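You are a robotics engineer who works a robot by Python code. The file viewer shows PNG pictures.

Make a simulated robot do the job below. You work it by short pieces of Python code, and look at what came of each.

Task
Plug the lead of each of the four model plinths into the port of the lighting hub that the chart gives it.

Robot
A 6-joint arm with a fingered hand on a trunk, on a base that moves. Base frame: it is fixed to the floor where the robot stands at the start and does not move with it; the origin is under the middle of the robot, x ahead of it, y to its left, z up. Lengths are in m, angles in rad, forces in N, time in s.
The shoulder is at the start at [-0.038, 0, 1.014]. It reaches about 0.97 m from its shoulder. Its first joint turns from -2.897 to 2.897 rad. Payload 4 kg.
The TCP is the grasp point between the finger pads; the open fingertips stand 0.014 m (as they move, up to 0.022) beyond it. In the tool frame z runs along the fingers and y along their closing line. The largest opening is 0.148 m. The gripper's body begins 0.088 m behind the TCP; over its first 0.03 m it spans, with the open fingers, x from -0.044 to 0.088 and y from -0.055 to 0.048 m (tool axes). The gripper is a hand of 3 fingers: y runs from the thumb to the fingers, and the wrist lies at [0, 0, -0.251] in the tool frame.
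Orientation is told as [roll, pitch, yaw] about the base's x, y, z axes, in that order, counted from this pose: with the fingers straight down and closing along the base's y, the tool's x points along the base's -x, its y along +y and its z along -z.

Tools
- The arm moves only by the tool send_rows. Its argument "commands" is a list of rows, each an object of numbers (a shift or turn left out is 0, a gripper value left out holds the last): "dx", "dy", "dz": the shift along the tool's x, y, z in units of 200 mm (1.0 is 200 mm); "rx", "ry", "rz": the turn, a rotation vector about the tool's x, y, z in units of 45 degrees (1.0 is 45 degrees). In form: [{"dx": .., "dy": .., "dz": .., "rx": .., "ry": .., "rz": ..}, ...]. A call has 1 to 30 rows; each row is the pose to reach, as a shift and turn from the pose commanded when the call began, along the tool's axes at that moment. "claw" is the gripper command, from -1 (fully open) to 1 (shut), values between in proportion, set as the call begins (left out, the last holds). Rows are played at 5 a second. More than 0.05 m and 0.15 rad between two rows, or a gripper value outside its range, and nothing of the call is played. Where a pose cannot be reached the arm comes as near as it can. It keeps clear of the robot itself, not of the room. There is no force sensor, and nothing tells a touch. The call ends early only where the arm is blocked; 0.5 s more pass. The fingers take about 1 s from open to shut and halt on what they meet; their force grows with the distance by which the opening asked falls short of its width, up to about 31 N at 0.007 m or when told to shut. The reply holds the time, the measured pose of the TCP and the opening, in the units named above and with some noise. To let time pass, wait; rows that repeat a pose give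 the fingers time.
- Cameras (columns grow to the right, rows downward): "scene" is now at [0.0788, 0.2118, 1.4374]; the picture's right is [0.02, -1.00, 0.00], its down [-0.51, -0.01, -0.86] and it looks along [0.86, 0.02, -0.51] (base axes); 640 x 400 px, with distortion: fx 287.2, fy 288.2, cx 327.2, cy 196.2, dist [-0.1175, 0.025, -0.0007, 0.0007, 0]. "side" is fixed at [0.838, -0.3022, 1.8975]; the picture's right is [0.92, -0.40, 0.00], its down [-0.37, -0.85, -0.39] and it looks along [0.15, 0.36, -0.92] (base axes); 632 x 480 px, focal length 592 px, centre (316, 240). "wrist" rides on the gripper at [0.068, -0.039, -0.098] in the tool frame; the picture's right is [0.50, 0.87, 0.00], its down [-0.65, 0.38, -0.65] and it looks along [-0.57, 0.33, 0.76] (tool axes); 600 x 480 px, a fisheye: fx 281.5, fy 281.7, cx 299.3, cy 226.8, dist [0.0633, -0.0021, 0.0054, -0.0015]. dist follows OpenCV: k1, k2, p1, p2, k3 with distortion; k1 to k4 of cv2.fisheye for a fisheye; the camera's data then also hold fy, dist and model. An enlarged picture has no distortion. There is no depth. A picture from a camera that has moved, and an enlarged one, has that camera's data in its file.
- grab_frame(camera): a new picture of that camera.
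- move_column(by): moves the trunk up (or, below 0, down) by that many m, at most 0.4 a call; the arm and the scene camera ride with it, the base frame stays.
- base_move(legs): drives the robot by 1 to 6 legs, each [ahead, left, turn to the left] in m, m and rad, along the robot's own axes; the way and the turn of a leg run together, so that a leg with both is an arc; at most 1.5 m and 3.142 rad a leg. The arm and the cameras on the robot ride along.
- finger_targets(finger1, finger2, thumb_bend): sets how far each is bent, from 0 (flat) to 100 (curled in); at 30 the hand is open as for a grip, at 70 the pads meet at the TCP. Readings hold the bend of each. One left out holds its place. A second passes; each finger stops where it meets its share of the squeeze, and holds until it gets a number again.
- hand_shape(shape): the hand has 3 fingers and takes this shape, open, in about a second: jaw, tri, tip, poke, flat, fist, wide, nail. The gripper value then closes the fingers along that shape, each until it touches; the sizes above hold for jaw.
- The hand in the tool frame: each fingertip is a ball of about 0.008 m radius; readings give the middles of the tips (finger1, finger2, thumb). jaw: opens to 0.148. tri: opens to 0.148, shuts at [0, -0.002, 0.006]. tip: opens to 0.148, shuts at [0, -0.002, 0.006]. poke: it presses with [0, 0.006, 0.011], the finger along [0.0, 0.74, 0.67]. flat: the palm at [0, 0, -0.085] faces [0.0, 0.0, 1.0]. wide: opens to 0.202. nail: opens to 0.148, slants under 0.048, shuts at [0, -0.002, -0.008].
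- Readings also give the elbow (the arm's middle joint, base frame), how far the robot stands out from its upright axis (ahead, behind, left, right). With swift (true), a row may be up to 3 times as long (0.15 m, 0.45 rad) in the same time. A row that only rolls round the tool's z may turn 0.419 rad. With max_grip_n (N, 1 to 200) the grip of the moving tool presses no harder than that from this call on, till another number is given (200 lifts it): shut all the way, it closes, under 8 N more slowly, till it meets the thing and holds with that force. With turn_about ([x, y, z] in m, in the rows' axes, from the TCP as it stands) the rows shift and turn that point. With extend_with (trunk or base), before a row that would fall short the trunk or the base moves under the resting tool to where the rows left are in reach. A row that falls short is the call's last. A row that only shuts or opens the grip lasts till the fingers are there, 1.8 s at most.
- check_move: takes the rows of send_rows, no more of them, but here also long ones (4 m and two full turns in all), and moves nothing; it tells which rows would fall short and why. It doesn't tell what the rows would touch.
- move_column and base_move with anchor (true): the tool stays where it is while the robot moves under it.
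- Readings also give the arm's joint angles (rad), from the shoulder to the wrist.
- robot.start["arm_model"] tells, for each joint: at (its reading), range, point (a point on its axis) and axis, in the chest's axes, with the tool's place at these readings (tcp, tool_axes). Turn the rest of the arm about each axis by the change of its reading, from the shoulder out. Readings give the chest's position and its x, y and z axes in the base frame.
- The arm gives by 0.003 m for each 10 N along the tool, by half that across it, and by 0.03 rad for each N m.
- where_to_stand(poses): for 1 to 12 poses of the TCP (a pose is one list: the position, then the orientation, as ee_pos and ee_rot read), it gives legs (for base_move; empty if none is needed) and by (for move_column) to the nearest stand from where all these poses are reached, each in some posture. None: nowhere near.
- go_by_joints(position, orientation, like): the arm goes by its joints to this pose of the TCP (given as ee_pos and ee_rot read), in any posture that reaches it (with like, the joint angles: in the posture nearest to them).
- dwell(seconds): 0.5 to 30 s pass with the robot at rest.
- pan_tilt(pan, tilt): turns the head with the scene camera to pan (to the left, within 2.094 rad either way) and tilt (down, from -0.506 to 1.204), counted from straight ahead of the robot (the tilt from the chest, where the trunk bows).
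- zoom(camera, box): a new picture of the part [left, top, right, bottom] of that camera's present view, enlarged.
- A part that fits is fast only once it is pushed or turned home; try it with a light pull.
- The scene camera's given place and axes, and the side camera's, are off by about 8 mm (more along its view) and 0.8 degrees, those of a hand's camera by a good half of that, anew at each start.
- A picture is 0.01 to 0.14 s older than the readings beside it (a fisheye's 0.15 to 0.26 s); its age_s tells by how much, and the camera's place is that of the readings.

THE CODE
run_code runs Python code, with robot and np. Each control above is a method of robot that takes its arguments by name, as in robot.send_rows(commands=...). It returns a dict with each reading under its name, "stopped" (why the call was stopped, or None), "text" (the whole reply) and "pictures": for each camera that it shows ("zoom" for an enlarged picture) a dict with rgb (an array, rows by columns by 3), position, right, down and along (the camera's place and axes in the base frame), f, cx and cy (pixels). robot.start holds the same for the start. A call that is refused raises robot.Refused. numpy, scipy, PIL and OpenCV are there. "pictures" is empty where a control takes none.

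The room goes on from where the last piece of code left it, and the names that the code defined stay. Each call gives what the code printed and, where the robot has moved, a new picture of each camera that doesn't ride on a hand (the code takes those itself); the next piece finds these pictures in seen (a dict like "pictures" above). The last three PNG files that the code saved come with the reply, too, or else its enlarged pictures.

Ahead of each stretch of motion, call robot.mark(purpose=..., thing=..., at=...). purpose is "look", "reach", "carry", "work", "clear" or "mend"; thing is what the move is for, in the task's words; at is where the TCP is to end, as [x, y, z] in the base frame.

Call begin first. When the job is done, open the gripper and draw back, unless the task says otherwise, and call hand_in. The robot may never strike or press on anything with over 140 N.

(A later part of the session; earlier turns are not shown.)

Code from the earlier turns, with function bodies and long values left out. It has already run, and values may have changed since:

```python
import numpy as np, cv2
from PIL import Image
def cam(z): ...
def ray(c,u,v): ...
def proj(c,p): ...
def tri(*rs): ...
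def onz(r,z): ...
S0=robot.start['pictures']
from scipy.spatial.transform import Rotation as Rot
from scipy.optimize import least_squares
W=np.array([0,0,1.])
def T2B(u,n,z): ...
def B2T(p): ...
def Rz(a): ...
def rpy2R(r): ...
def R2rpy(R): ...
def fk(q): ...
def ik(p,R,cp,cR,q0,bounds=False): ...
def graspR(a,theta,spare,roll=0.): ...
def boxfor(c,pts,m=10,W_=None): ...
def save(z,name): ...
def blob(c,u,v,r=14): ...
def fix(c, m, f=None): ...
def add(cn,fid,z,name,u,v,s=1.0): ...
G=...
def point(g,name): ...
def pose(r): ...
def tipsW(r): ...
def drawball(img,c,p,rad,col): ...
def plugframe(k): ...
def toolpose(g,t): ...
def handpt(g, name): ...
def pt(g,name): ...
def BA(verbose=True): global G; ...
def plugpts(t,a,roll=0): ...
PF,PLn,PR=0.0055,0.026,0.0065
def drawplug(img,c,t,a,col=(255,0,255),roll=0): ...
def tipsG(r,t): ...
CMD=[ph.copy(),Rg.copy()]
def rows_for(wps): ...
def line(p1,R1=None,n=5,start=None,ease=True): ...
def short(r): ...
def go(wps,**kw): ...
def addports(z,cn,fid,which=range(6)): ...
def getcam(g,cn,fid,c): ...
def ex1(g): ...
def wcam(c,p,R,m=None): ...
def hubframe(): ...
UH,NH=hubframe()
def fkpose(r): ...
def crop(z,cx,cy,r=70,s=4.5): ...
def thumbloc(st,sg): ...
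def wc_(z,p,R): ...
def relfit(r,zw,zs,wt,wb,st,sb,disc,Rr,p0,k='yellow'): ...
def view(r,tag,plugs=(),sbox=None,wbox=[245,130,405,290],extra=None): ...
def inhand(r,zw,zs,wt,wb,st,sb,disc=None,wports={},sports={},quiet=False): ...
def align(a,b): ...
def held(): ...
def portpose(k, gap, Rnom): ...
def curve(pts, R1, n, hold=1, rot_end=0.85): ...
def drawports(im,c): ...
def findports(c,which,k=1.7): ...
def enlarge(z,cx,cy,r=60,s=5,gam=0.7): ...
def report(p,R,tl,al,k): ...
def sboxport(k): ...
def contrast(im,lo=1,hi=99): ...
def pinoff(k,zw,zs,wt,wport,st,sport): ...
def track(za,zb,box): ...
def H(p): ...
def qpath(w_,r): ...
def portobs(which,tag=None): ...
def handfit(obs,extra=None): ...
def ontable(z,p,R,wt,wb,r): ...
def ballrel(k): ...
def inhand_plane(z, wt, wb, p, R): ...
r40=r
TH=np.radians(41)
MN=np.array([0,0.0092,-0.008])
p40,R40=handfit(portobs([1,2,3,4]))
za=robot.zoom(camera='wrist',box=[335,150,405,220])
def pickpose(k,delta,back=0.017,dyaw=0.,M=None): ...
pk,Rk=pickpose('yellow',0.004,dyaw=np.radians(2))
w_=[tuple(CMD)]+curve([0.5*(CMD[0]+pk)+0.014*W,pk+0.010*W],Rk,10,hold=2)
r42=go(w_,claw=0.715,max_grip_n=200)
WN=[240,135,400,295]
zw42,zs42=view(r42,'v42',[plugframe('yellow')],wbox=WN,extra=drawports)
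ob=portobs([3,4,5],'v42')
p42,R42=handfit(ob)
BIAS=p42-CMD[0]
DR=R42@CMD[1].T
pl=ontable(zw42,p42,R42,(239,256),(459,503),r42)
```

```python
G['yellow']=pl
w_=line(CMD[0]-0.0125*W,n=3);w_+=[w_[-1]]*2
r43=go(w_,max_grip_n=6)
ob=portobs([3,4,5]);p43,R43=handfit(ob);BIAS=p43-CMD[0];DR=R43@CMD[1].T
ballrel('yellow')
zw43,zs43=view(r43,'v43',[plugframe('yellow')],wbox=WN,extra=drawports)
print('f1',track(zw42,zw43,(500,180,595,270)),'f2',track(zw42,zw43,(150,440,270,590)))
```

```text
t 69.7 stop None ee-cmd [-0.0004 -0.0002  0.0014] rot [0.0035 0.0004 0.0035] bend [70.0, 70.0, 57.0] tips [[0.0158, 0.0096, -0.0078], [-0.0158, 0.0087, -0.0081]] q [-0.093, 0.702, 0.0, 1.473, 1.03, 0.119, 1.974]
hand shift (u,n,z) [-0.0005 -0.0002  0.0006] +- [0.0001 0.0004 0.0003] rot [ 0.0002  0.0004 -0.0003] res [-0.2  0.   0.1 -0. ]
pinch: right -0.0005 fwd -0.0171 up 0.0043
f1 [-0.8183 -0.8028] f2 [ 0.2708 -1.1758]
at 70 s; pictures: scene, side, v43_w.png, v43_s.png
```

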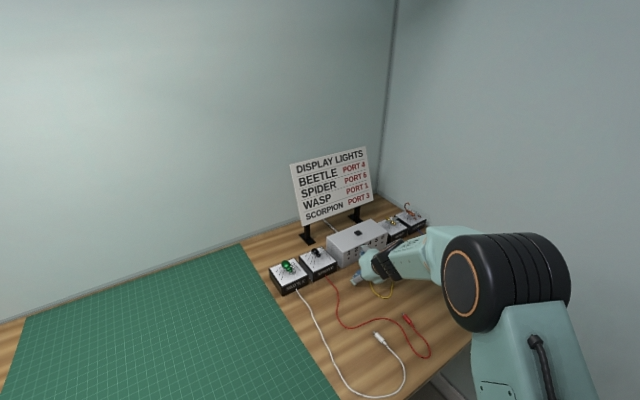

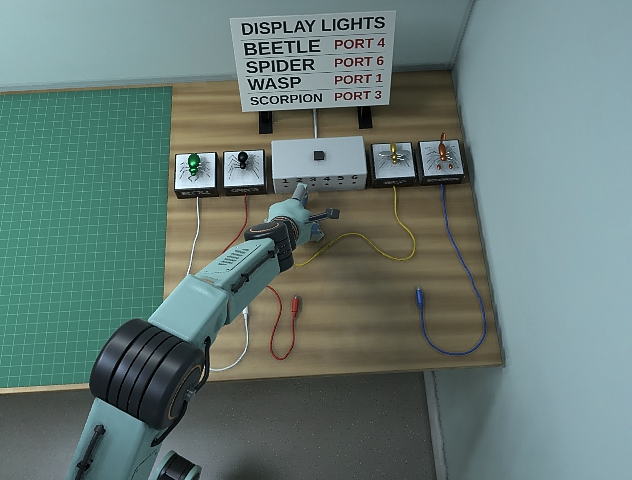

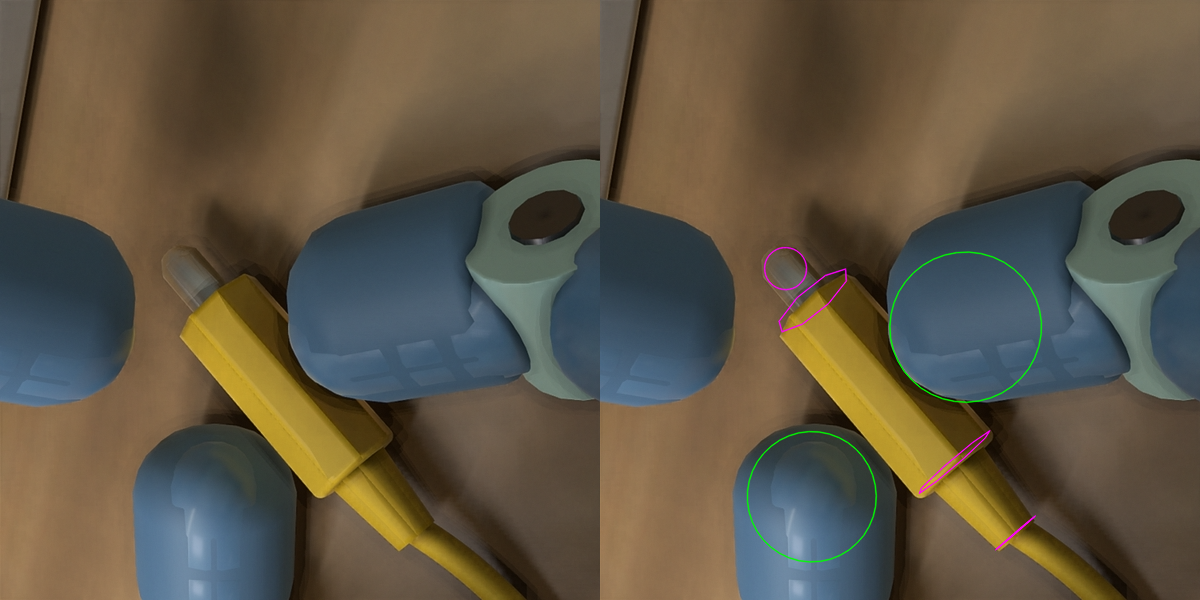

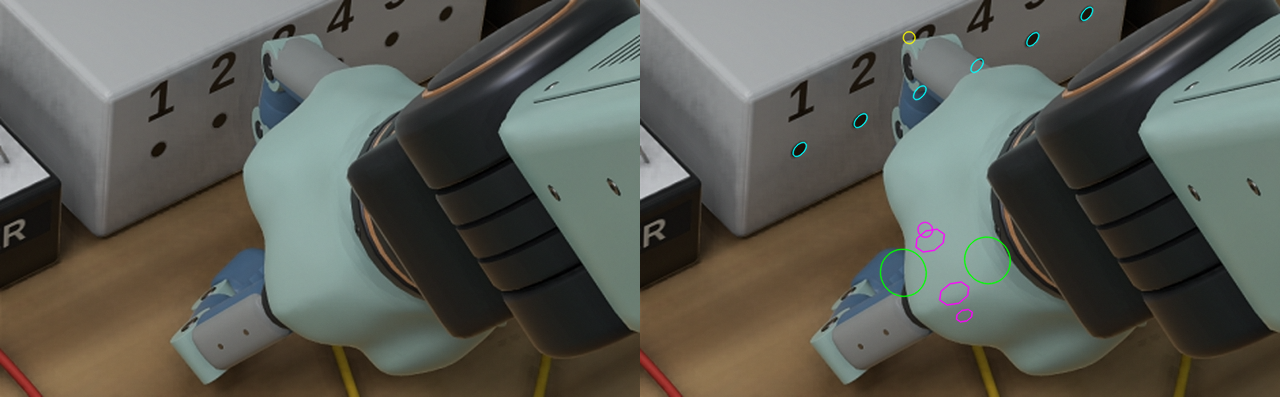

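```python
w_=line(CMD[0]-0.0012*W+0.0004*UH,n=1);w_+=[w_[-1]]*2
r44=go(w_)
ob=portobs([3,4,5]);p44,R44=handfit(ob);BIAS=p44-CMD[0];DR=R44@CMD[1].T
ballrel('yellow')
zw44=robot.zoom(camera='wrist',box=WN)
print('f1',track(zw42,zw44,(500,180,595,270)),track(zw42,zw44,(330,300,480,395)),'f2',track(zw42,zw44,(150,440,270,590)))
```

```text
t 70.4 stop None ee-cmd [-0.0007 -0.0003  0.0024] rot [0.0007 0.0001 0.0005] bend [70.0, 70.0, 57.0] tips [[0.0168, 0.008, -0.0078], [-0.0158, 0.0087, -0.0081]] q [-0.093, 0.703, 0.0, 1.471, 1.025, 0.12, 1.977]
hand shift (u,n,z) [-0.0005 -0.0004  0.0006] +- [0.0001 0.0004 0.0003] rot [ 0.0003  0.0007 -0.0006] res [-0.3  0.   0.3  0. ]
pinch: right -0.0005 fwd -0.0176 up 0.0037
f1 [-6.2006 -2.2942] [-5.4852 -2.2054] f2 [-4.1469 -1.7599]
at 70 s; pictures: scene, side, 278_zoom.png, 279_zoom.png, 280_zoom.png
```

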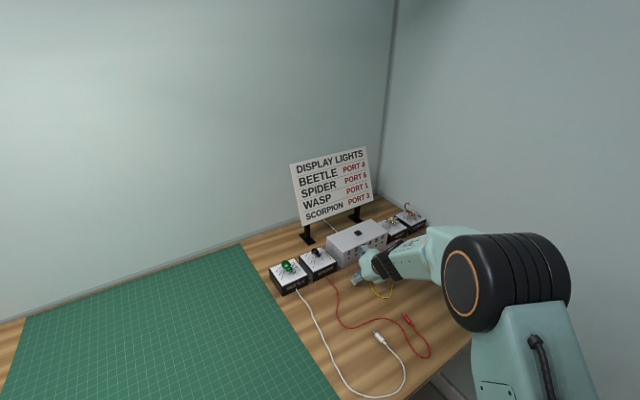

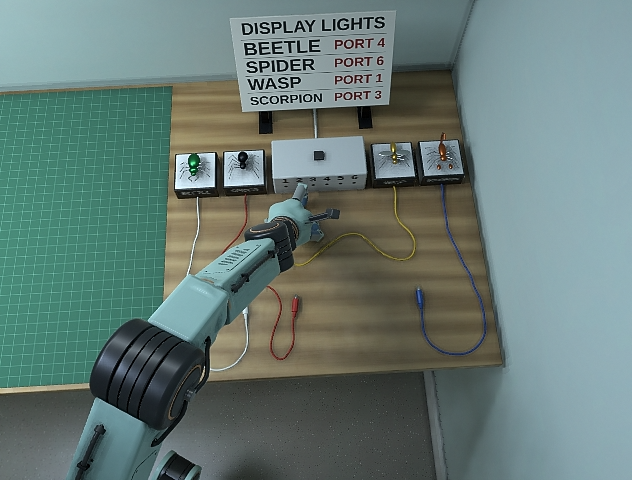

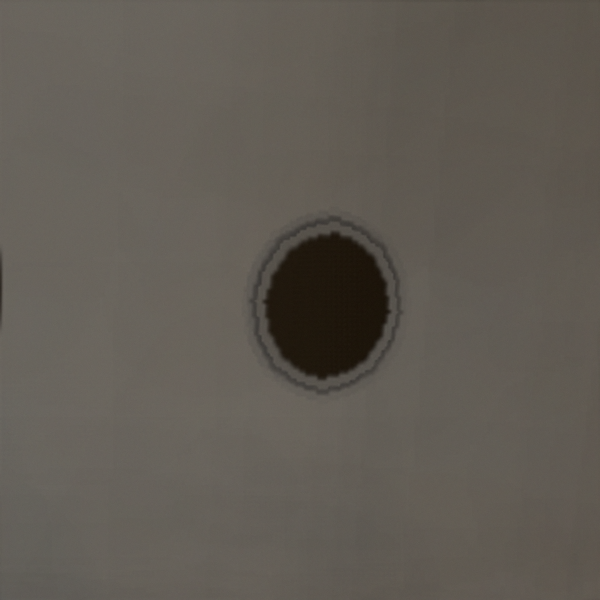

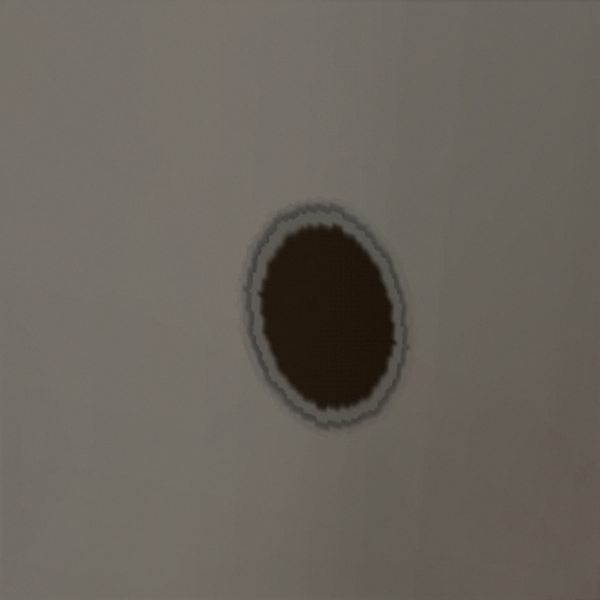

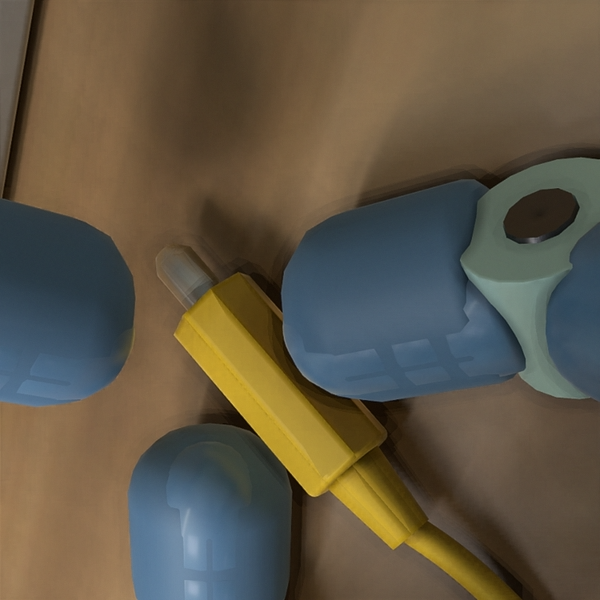

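```python
r45=go([tuple(CMD)]*5,claw=0.89,max_grip_n=5);print(r45['fingertips'],r45['width'])
zw45=robot.zoom(camera='wrist',box=WN)
Image.fromarray(np.hstack([cam(zw44)['rgb'],cam(zw45)['rgb']])).save('o.png')
```

```text
t 76.4 stop None ee-cmd [-0.0012 -0.0014 -0.    ] rot [ 0.0036 -0.001   0.0005] bend [72.0, 73.0, 61.0] tips [[0.0124, 0.0051, -0.0076], [-0.0115, 0.0056, -0.0084]] q [-0.093, 0.705, 0.0, 1.473, 1.054, 0.119, 1.948]
[[0.0124, 0.0051, -0.0076], [-0.0115, 0.0056, -0.0084], [0.0001, -0.0116, -0.0096]] 0.0122
at 76 s; pictures: scene, side, o.png
```

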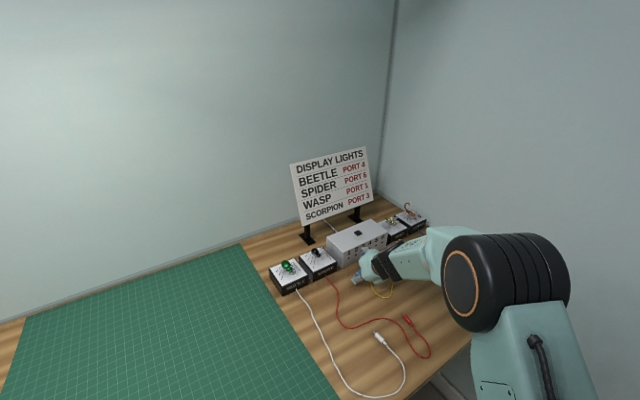

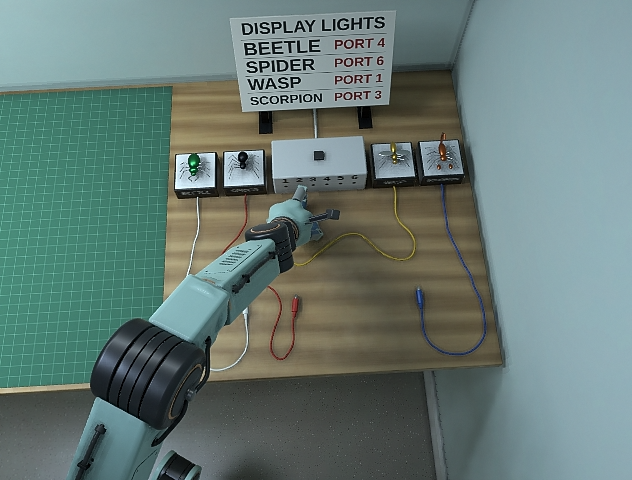

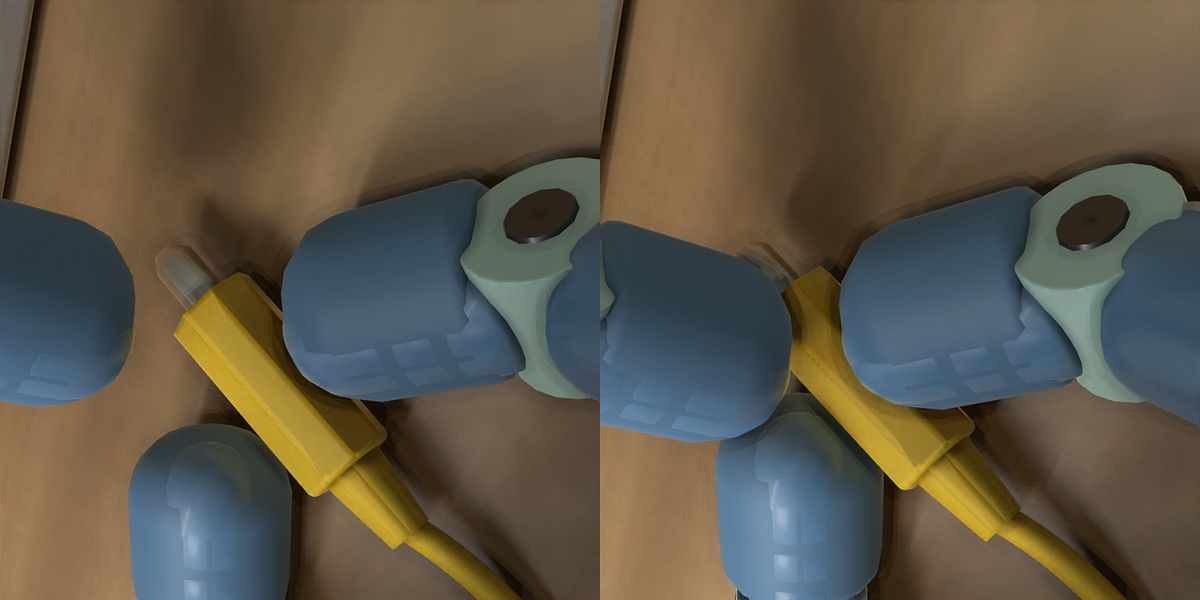

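```python
w_=line(CMD[0]+0.008*W,n=2,ease=False);w_+=[w_[-1]]*2
r46=go(w_);print(r46['fingertips'],r46['width'])
zw46=robot.zoom(camera='wrist',box=WN)
Image.fromarray(np.hstack([cam(zw45)['rgb'],cam(zw46)['rgb']])).save('o.png')
```

```text
t 77.3 stop None ee-cmd [-0.0008  0.0006 -0.0009] rot [ 0.0036 -0.001   0.0005] bend [72.0, 73.0, 61.0] tips [[0.0124, 0.0051, -0.0076], [-0.0115, 0.0056, -0.0084]] q [-0.093, 0.693, 0.0, 1.473, 0.974, 0.126, 2.028]
[[0.0124, 0.0051, -0.0076], [-0.0115, 0.0056, -0.0084], [0.0001, -0.0116, -0.0096]] 0.0122
at 77 s; pictures: scene, side, o.png
```

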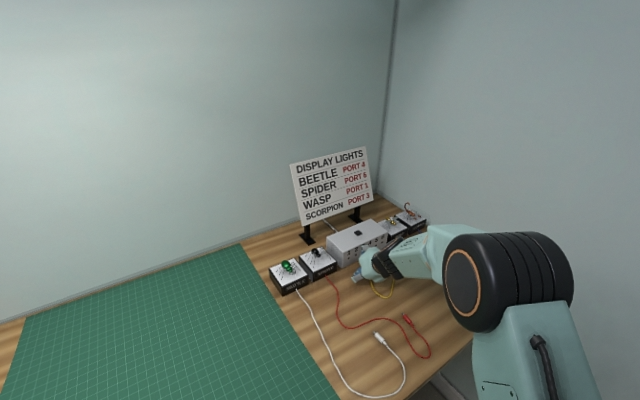

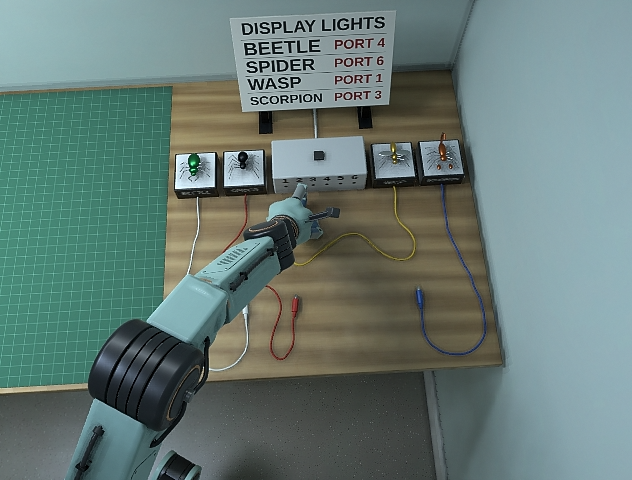

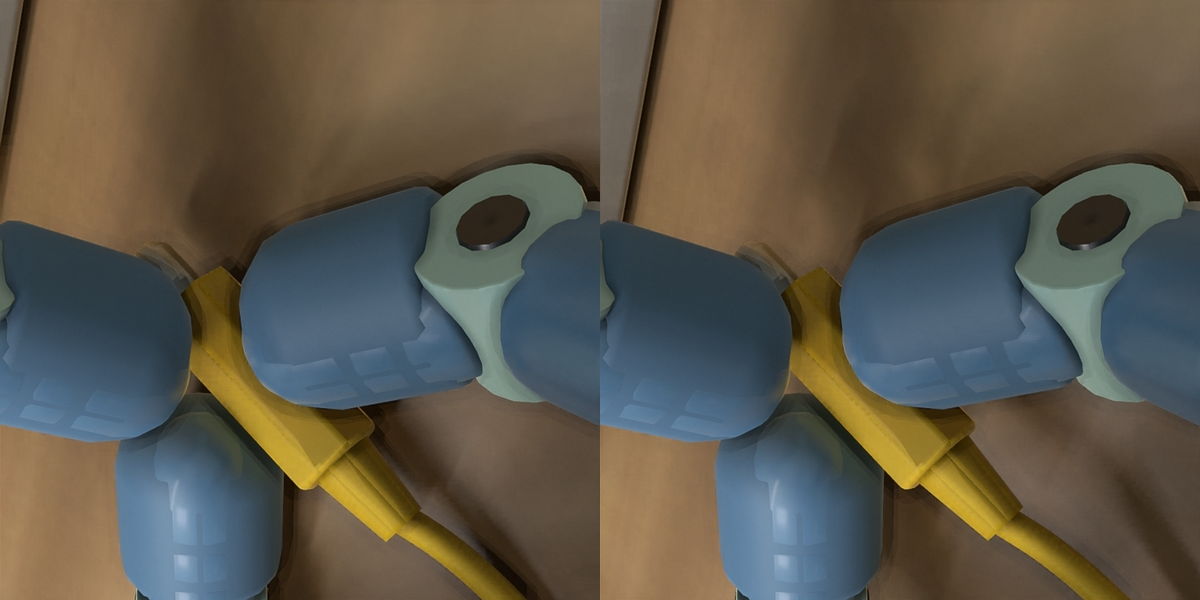

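```python
TL,AL=inhand_plane(zw45,(168,264),(405,526),p44,R44);print(TL,AL)
pp,Rp=portpose(1,0.066,graspR(NH,TH,'thumb'));pp[2]=CMD[0][2]+0.003
robot.mark(purpose='carry',thing='plug of the wasp lead (yellow) to port 1',at=[float(x) for x in portpose(1,0.012,graspR(NH,TH,'thumb'))[0]])
w_=curve([pp],Rp,8,hold=1)
r47=go(w_);print(r47['fingertips'],r47['width'])
zw47=robot.zoom(camera='wrist',box=WN)
Image.fromarray(np.hstack([cam(zw46)['rgb'],cam(zw47)['rgb']])).save('o.png')
```

```text
[ 0.0002 -0.0068  0.011 ] [ 0.0071 -0.7498  0.6616]
t 79.2 stop None ee-cmd [-0.0002 -0.0001  0.0017] rot [-0.0003  0.0031 -0.0043] bend [72.0, 73.0, 61.0] tips [[0.0124, 0.0051, -0.0076], [-0.0115, 0.0056, -0.0084]] q [-0.01, 0.634, 0.0, 1.58, 1.3, 0.389, 1.391]
[[0.0124, 0.0051, -0.0076], [-0.0115, 0.0056, -0.0084], [0.0001, -0.0116, -0.0096]] 0.0122
at 79 s; pictures: scene, side, o.png
```

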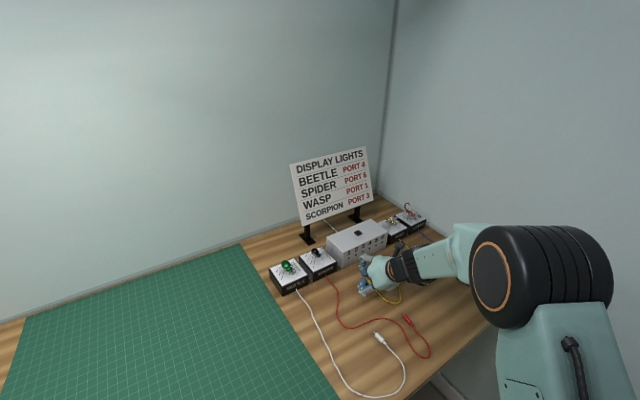

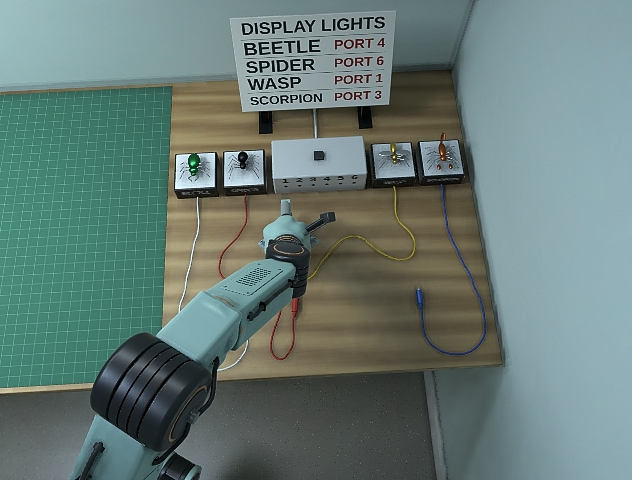

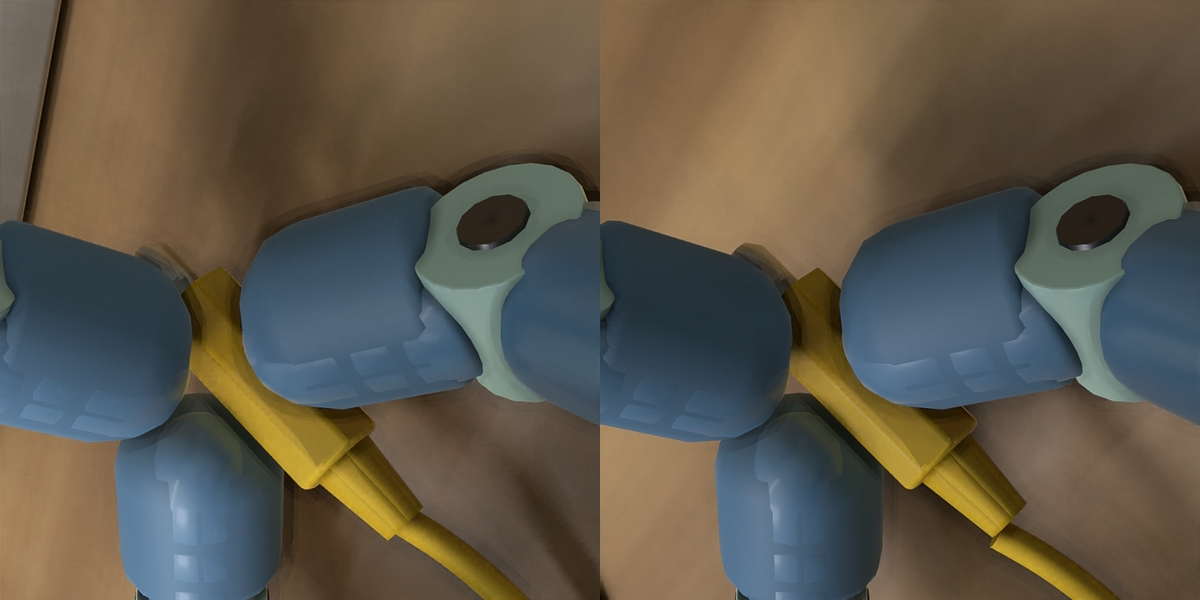

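```python
r48=robot.finger_targets(thumb_bend=30);short(r48);print(r48['fingertips'])
zw48=robot.zoom(camera='wrist',box=WN)
Image.fromarray(np.hstack([cam(zw47)['rgb'],cam(zw48)['rgb']])).save('o.png')
```

```text
t 80.2 stop None ee-cmd [-0.     -0.0001  0.0015] rot [-0.0003  0.0031 -0.0043] bend [72.0, 72.0, 57.0] tips [[0.0131, 0.0055, -0.0089], [-0.0115, 0.0056, -0.0084]] q [-0.01, 0.634, 0.0, 1.58, 1.297, 0.389, 1.395]
[[0.0131, 0.0055, -0.0089], [-0.0115, 0.0056, -0.0084], [0.0004, -0.0248, -0.0014]]
at 80 s; pictures: scene, side, o.png
```

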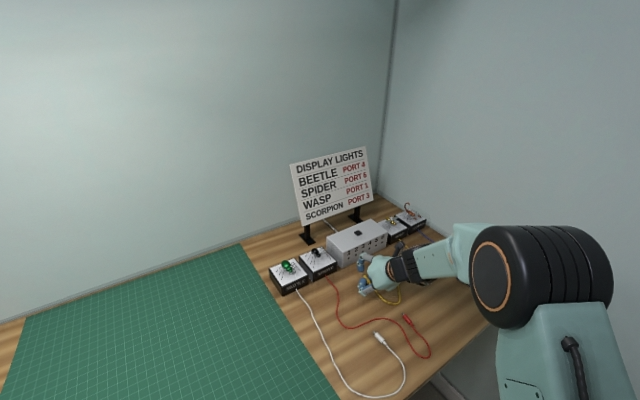

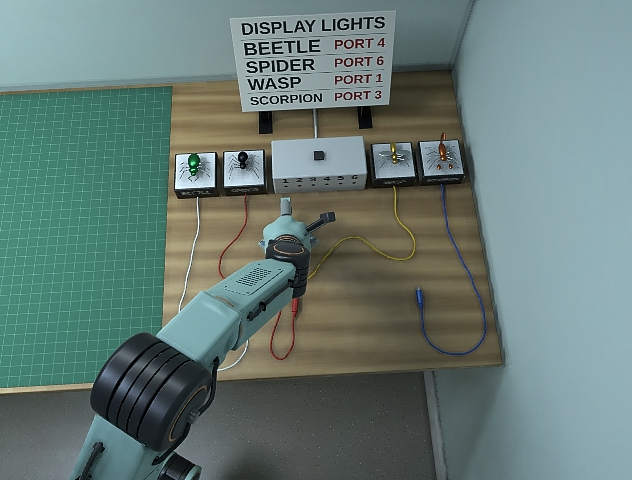

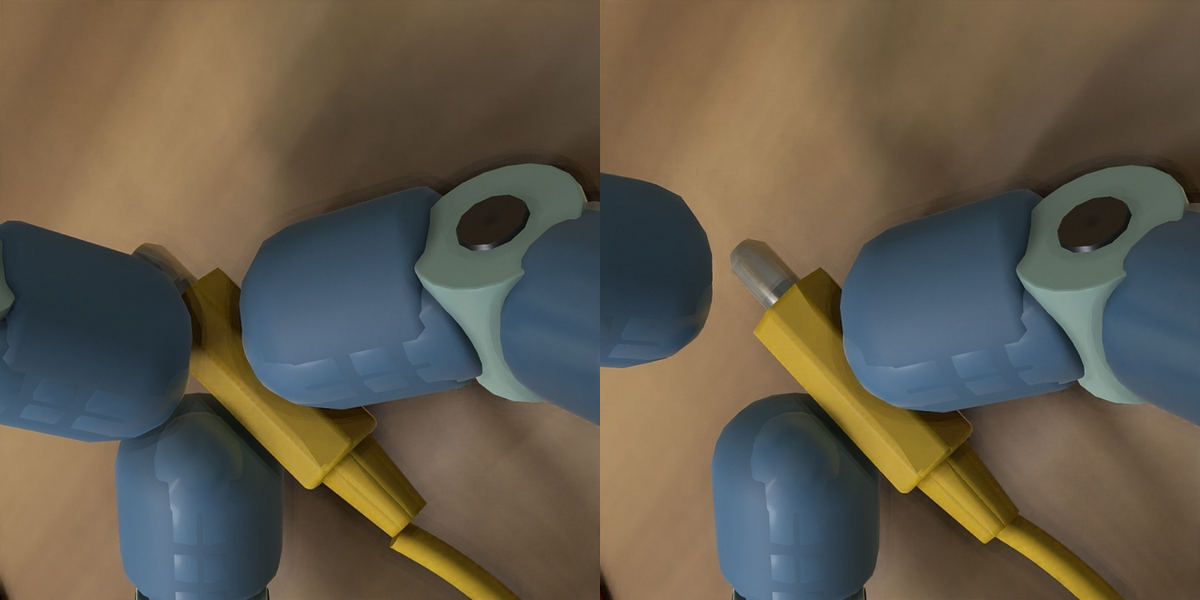

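```python
r49=robot.dwell(seconds=2.5);short(r49);print(r49['fingertips'])
zw49,zs49=view(r49,'v49',[held()],wbox=WN,extra=drawports)
print(track(zw48,zw49,(130,235,230,340)),track(zw48,zw49,(300,440,420,545)))
```

```text
t 82.7 stop None ee-cmd [-0.     -0.0001  0.0015] rot [-0.0003  0.0031 -0.0043] bend [72.0, 72.0, 41.0] tips [[0.0131, 0.0055, -0.0089], [-0.0115, 0.0056, -0.0084]] q [-0.01, 0.634, 0.0, 1.58, 1.297, 0.389, 1.395]
[[0.0131, 0.0055, -0.0089], [-0.0115, 0.0056, -0.0084], [-0.0008, -0.0276, -0.0001]]
[ 0.857  -0.0959] [-0.3758  0.341 ]
at 83 s; pictures: scene, side, v49_w.png, v49_s.png
```

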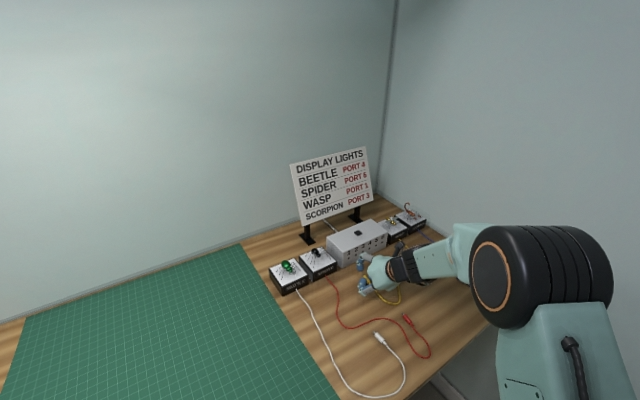

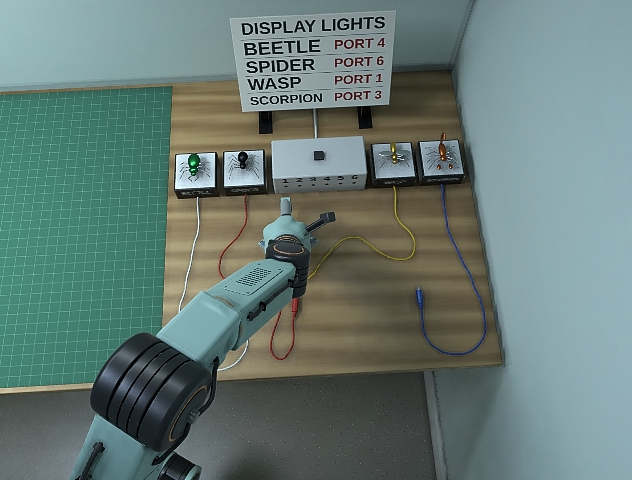

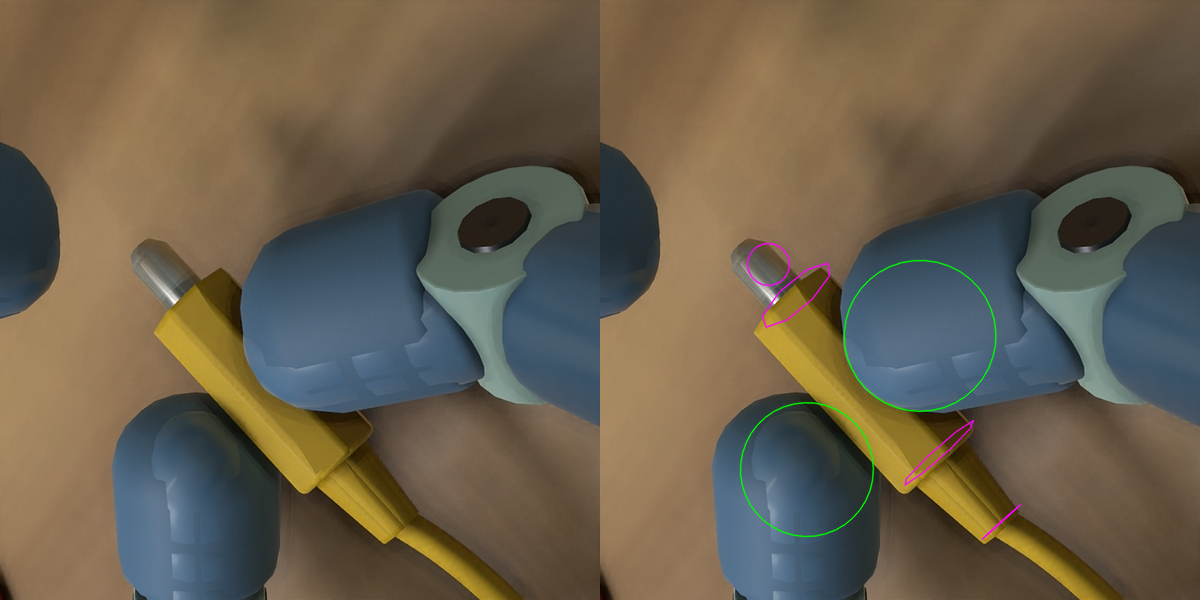

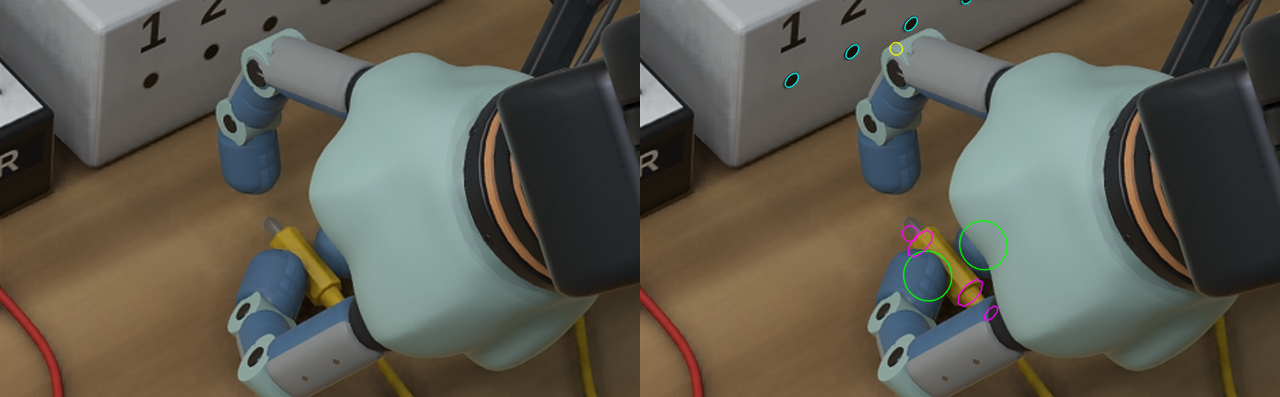

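```python
pp,Rp=portpose(1,0.060,DR@CMD[1]);print((pp-CMD[0])@np.c_[UH,NH,W])
w_=line(pp,Rp,n=6);w_+=[w_[-1]]*3
r50=go(w_);print(r50['fingertips'])
w50=robot.grab_frame(camera='wrist');save(w50,'w50.png')
```

```text
[-0.      0.006   0.0169]
t 84.6 stop None ee-cmd [ 0.0015 -0.0013  0.0027] rot [-0.0003  0.0031 -0.0043] bend [72.0, 72.0, 41.0] tips [[0.0131, 0.0055, -0.0089], [-0.0115, 0.0056, -0.0084]] q [-0.016, 0.616, 0.0, 1.557, 1.204, 0.398, 1.497]
[[0.0131, 0.0055, -0.0089], [-0.0115, 0.0056, -0.0084], [-0.0008, -0.0276, -0.0001]]
at 85 s; pictures: scene, side, w50.png
```

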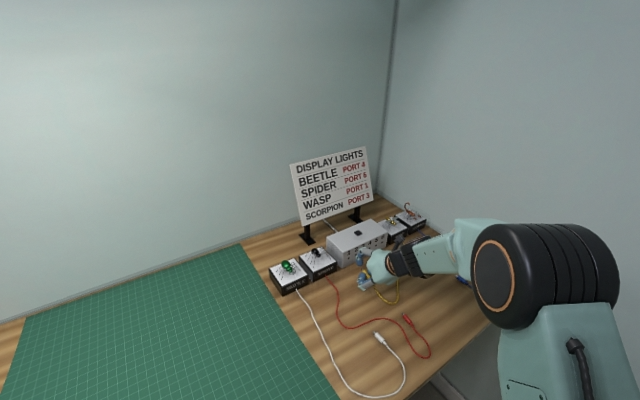

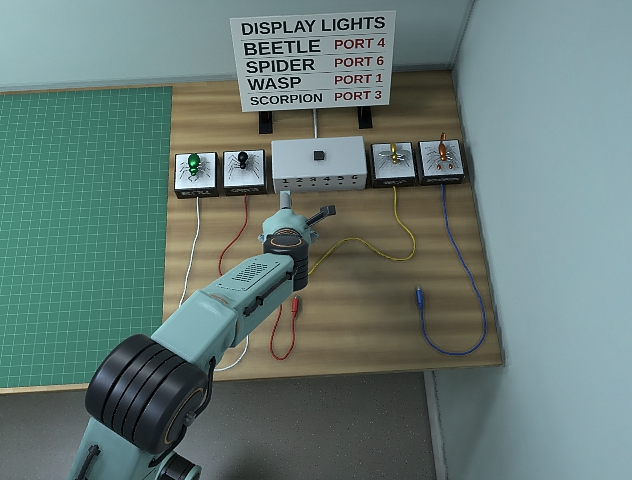

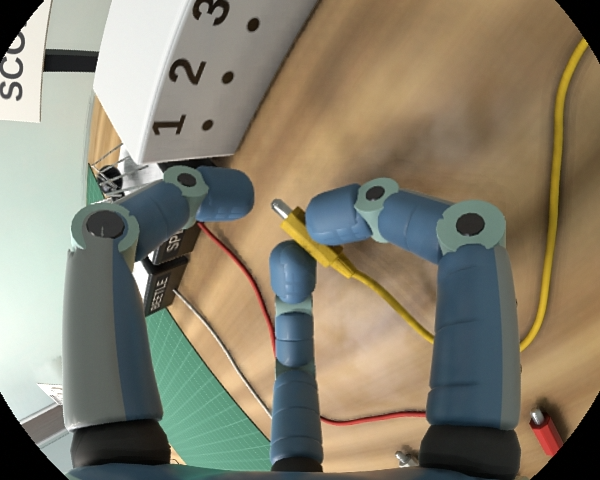

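```python
r51=robot.finger_targets(thumb_bend=30);short(r51);print(r51['fingertips'],r51['stopped'])
r52=robot.dwell(seconds=1.0);print(r52['bend'],r52['fingertips'])
w52=robot.grab_frame(camera='wrist');save(w52,'w52.png')
```

```text
t 85.5 stop None ee-cmd [ 0.0015 -0.0013  0.0026] rot [-0.0003  0.0031 -0.0043] bend [72.0, 72.0, 36.0] tips [[0.0131, 0.0055, -0.0089], [-0.0115, 0.0056, -0.0084]] q [-0.016, 0.616, 0.0, 1.557, 1.204, 0.398, 1.497]
[[0.0131, 0.0055, -0.0089], [-0.0115, 0.0056, -0.0084], [-0.0004, -0.0444, 0.0038]] None
[72.0, 72.0, 35.0] [[0.0131, 0.0055, -0.0089], [-0.0115, 0.0056, -0.0084], [0.0002, -0.0454, 0.0036]]
at 87 s; pictures: scene, side, w52.png
```

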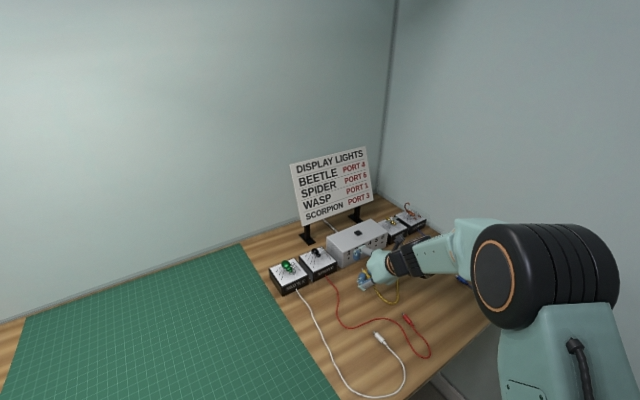

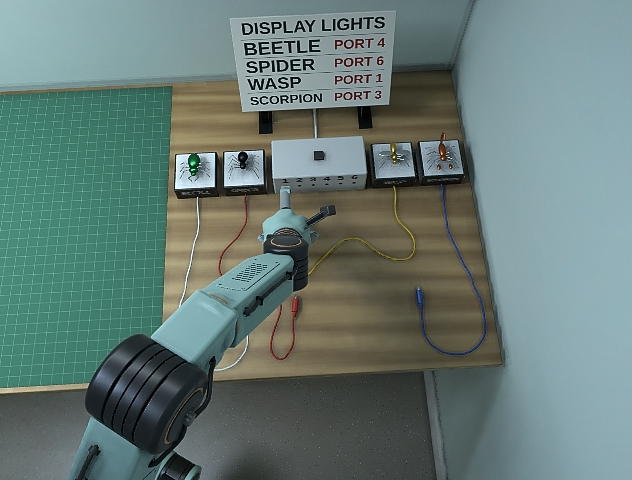

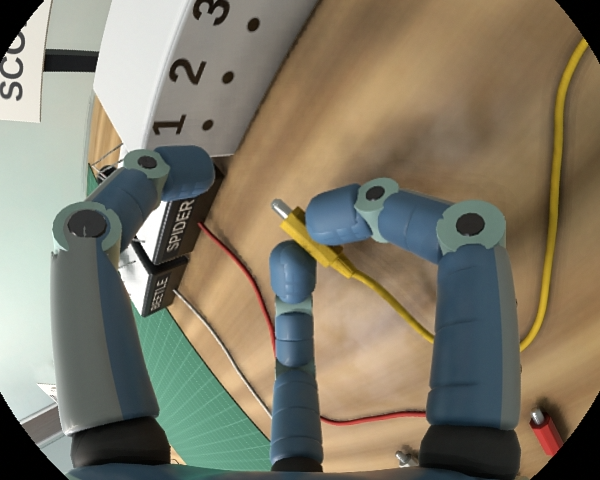

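```python
for i in range(4):
    r53=robot.finger_targets(thumb_bend=30);print(r53['t'],r53['bend'],r53['fingertips'])
    if r53['fingertips'][2][1]<-0.078: break
w53=robot.grab_frame(camera='wrist');save(w53,'w53.png')
```

```text
87.5 [72.0, 72.0, 32.0] [[0.0131, 0.0055, -0.0089], [-0.0115, 0.0056, -0.0084], [-0.0002, -0.0616, 0.0051]]
88.4 [72.0, 72.0, 32.0] [[0.0131, 0.0055, -0.0089], [-0.0115, 0.0056, -0.0084], [0.0002, -0.0692, 0.006]]
89.2 [72.0, 72.0, 31.0] [[0.0131, 0.0055, -0.0089], [-0.0115, 0.0056, -0.0084], [-0.0009, -0.0758, 0.0071]]
90.1 [72.0, 72.0, 31.0] [[0.0131, 0.0055, -0.0089], [-0.0115, 0.0056, -0.0084], [-0.0009, -0.0758, 0.0071]]
at 90 s; pictures: scene, side, w53.png
```

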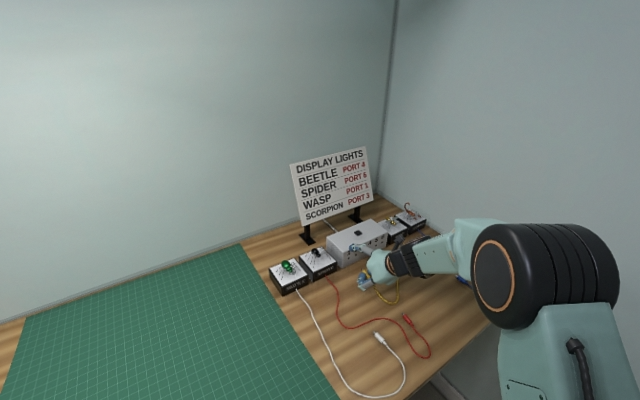

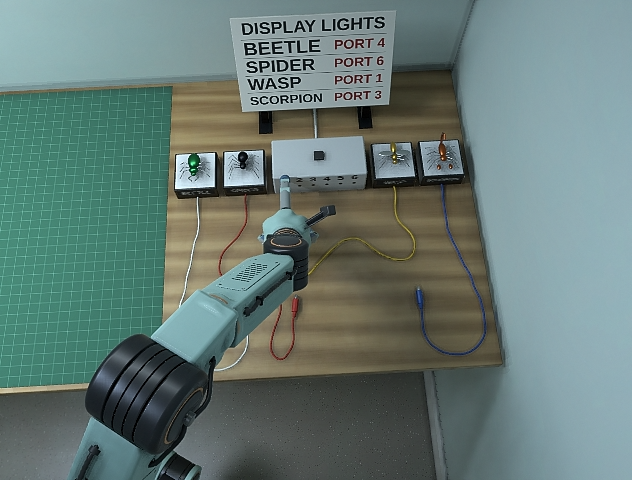

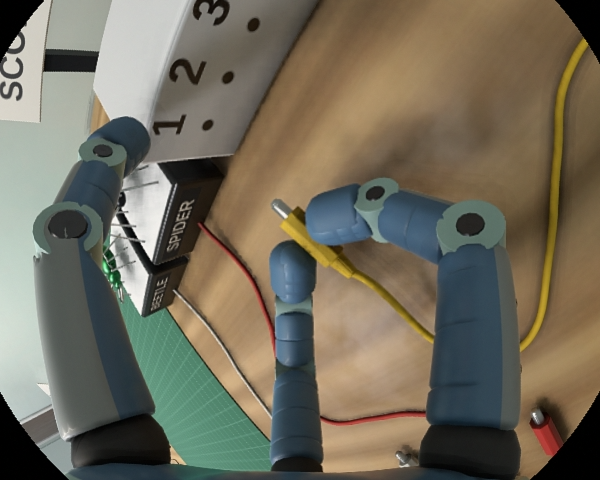

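```python
ob=portobs([1,2,3],'v53');p53,R53=handfit(ob);BIAS=p53-CMD[0];DR=R53@CMD[1].T
x,y=proj(getcam(G,'scene','sc1',S0['scene']),held()[0])
zw53,zs53=view(r53,'v53',[held()],wbox=WN,sbox=[int(x-28),int(y-21),int(x+32),int(y+17)],extra=drawports)
c2=getcam(G,'scene','sc1',cam(zs53));x=proj(c2,held()[0]);print(x)
Image.fromarray(np.hstack([contrast(enlarge(zs53,int(x[0])+35,int(x[1])+35,75,4)),contrast(enlarge(zw53,175,290,75,4))])).save('o.png');print(int(x[0])+35-75,int(x[1])+35-75)
```

```text
hand shift (u,n,z) [ 0.0009  0.0004 -0.0023] +- [0.0002 0.0003 0.0003] rot [ 0.0007  0.0023 -0.0028] res [-0.7 -0.8  0.1  0.9  0.5 -0.1]
[305.132  226.0454]
265 186
at 90 s; pictures: v53_w.png, v53_s.png, o.png
```

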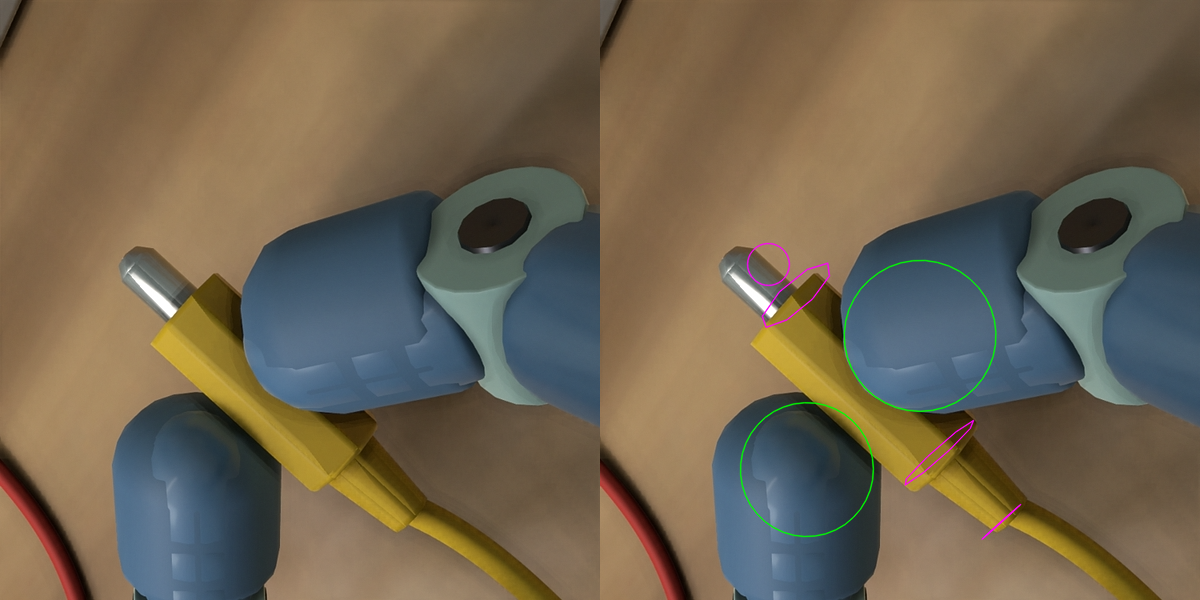

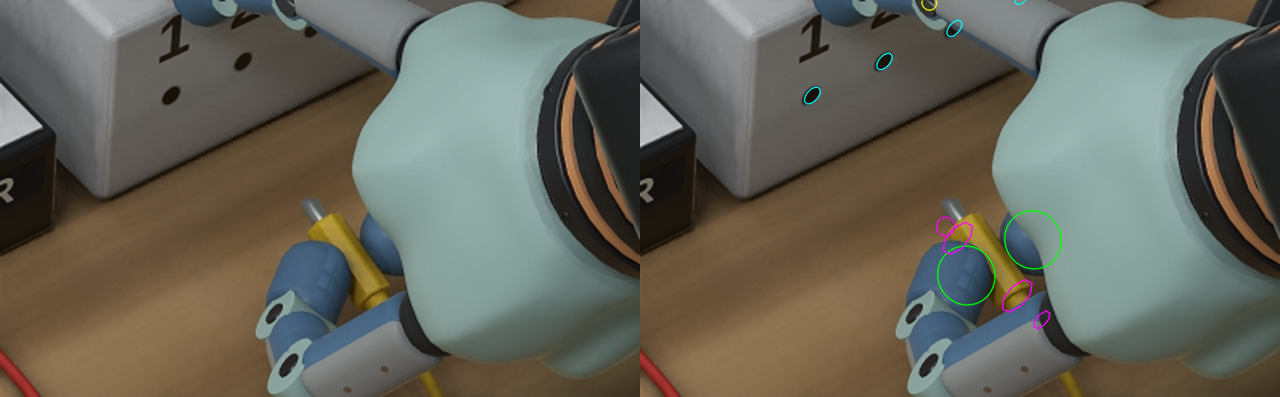

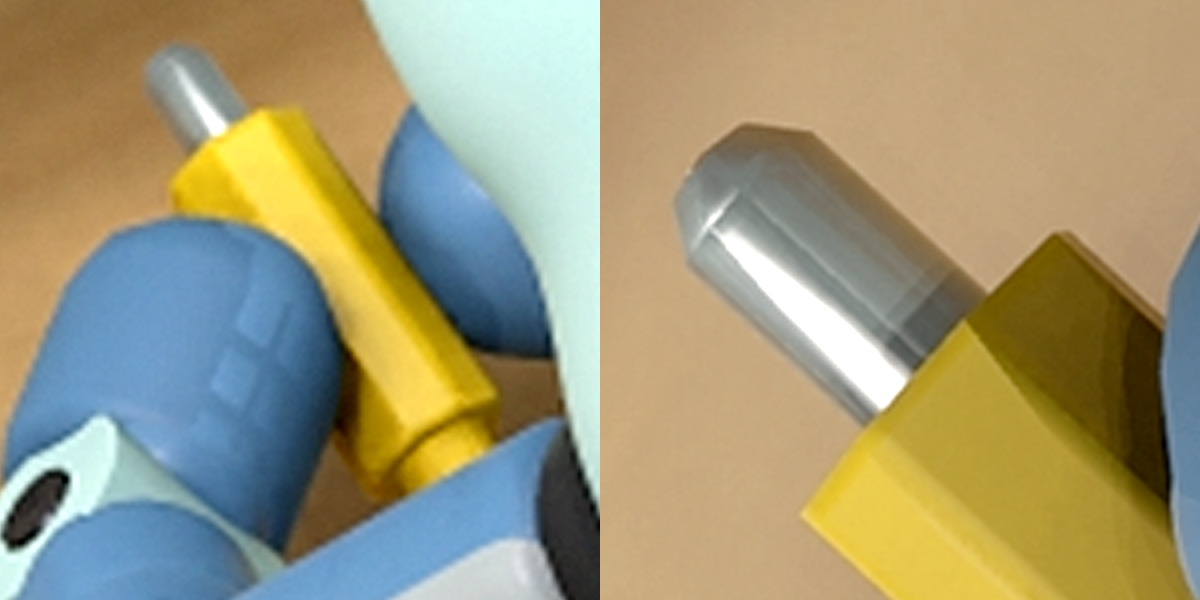

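```python
def inhand2(r,zw,zs,wpts,spts,sports=(1,2),k=None):
    # wpts, spts: {distance behind the pin's centre: pixel}
    p,R=CMD[0]+BIAS,DR@CMD[1];cw=wc_(zw,p,R);cs=getcam(G,'scene','sc1',cam(zs))
    sp=findports(cs,sports);sh=np.mean([sp[i]-proj(cs,point(G,f'p{i}')) for i in sp],0) if sp else np.zeros(2)
    t0=p+R@TL
    def un(x):
        return t0+x[:3],np.cos(x[4])*(np.cos(x[3])*NH-np.sin(x[3])*UH)+np.sin(x[4])*W
    def f(x):
        t,a=un(x);o=[]
        for d,px in wpts.items(): o+=list((proj(cw,t-d*a)-px)/2)
        for d,px in spts.items(): o+=list((proj(cs,t-d*a)+sh+x[5:7]-px)/1.0)
        return np.r_[o,x[5:7]/0.7]
    s=least_squares(f,np.zeros(7),x_scale=0.001);t,a=un(s.x);sd=np.cross(a,W);sd/=np.linalg.norm(sd);up=np.cross(sd,a)
    print('yaw(left+) %.1f pitch %.1f'%tuple(np.degrees(s.x[3:5])),'res',np.round(s.fun,1),'scene shift',np.round(sh,1))
    for tp in r['fingertips'][:2]:
        d=p+R@np.array(tp)-(t-PF*a);print('    ball: right %.4f fwd %.4f up %.4f'%(d@sd,d@a,d@up))
    if k:
        d=t-point(G,f'p{k}');print('  pin to port: u %.4f gap %.4f z %.4f'%(d@UH,-d@NH-0.0025,d[2]))
    return R.T@(t-p),R.T@a
TL,AL=inhand2(r53,zw53,zs53,{0:(141,268),0.042:(410,515)},{0:(309.5,204.8),0.0315:(371.3,296)},k=1)
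print(TL,AL)
pp,Rp=portpose(1,0.012,DR@CMD[1])
print(np.degrees(Rot.from_matrix(Rp@CMD[1].T).as_rotvec()@np.c_[UH,NH,W]),H(pp+BIAS+DR@Rp@np.array([0,-0.077,0.007])))
```

```text
yaw(left+) -3.7 pitch 14.4 res [-0.1  1.  -2.5 -1.6  1.4  1.7  1.5 -0.1 -2.  -1.1] scene shift [-1.3  0.1]
    ball: right 0.0127 fwd -0.0147 up 0.0046
    ball: right -0.0119 fwd -0.0162 up 0.0046
  pin to port: u 0.0026 gap 0.0606 z 0.0050
[ 0.0019 -0.011   0.0049] [ 0.0654 -0.8893  0.4526]
[-14.43     0.0126   3.5035] [-0.0755  0.0449  0.8609]
at 90 s; pictures: none, as the robot has not moved
```

```python
def tippose(k,gap,Rt,du=0.,dz=0.):
    t=point(G,f'p{k}')-(gap+0.0025)*NH+du*UH+dz*W
    return t-Rt@TL-BIAS,DR.T@Rt
def yawfix(R):
    a=R@AL;return Rz(np.arctan2(a@UH,a@NH))@R
Rt=Rot.from_rotvec(UH*np.radians(2.0)).as_matrix()@yawfix(DR@CMD[1])
pp,Rp=tippose(1,0.008,Rt)
TT=np.array([0,-0.0765,0.007])
print((pp-CMD[0])@np.c_[UH,NH,W],'thumb now',H(CMD[0]+BIAS+DR@CMD[1]@TT),'then',H(pp+BIAS+DR@Rp@TT),'pitch',np.degrees(np.arcsin((Rt@AL)[2])))
# hub top from the hand camera: front top edge
zt=robot.zoom(camera='wrist',box=[85,20,235,170]);c=wc_(zt,CMD[0]+BIAS,DR@CMD[1]);im=c['rgb'].copy()
for zz_,col in [(0.8665,(255,0,0)),(0.8700,(0,255,0))]:
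    pts=[proj(c,(point(G,'p1')+uu*UH+nn*NH)*[1,1,0]+zz_*W) for uu,nn in [(0.06,0),(-0.024,0),(-0.024,0.087)]]
    cv2.polylines(im,[np.round(np.array(pts)*8).astype(np.int32)],False,col,1,cv2.LINE_AA,3)
Image.fromarray(im).save('o.png')
```

```text
[-0.0019  0.0526 -0.0054] thumb now [-0.0694 -0.0126  0.8796] then [-0.0752  0.0383  0.8763] pitch 16.402094721896663
at 90 s; pictures: o.png
```

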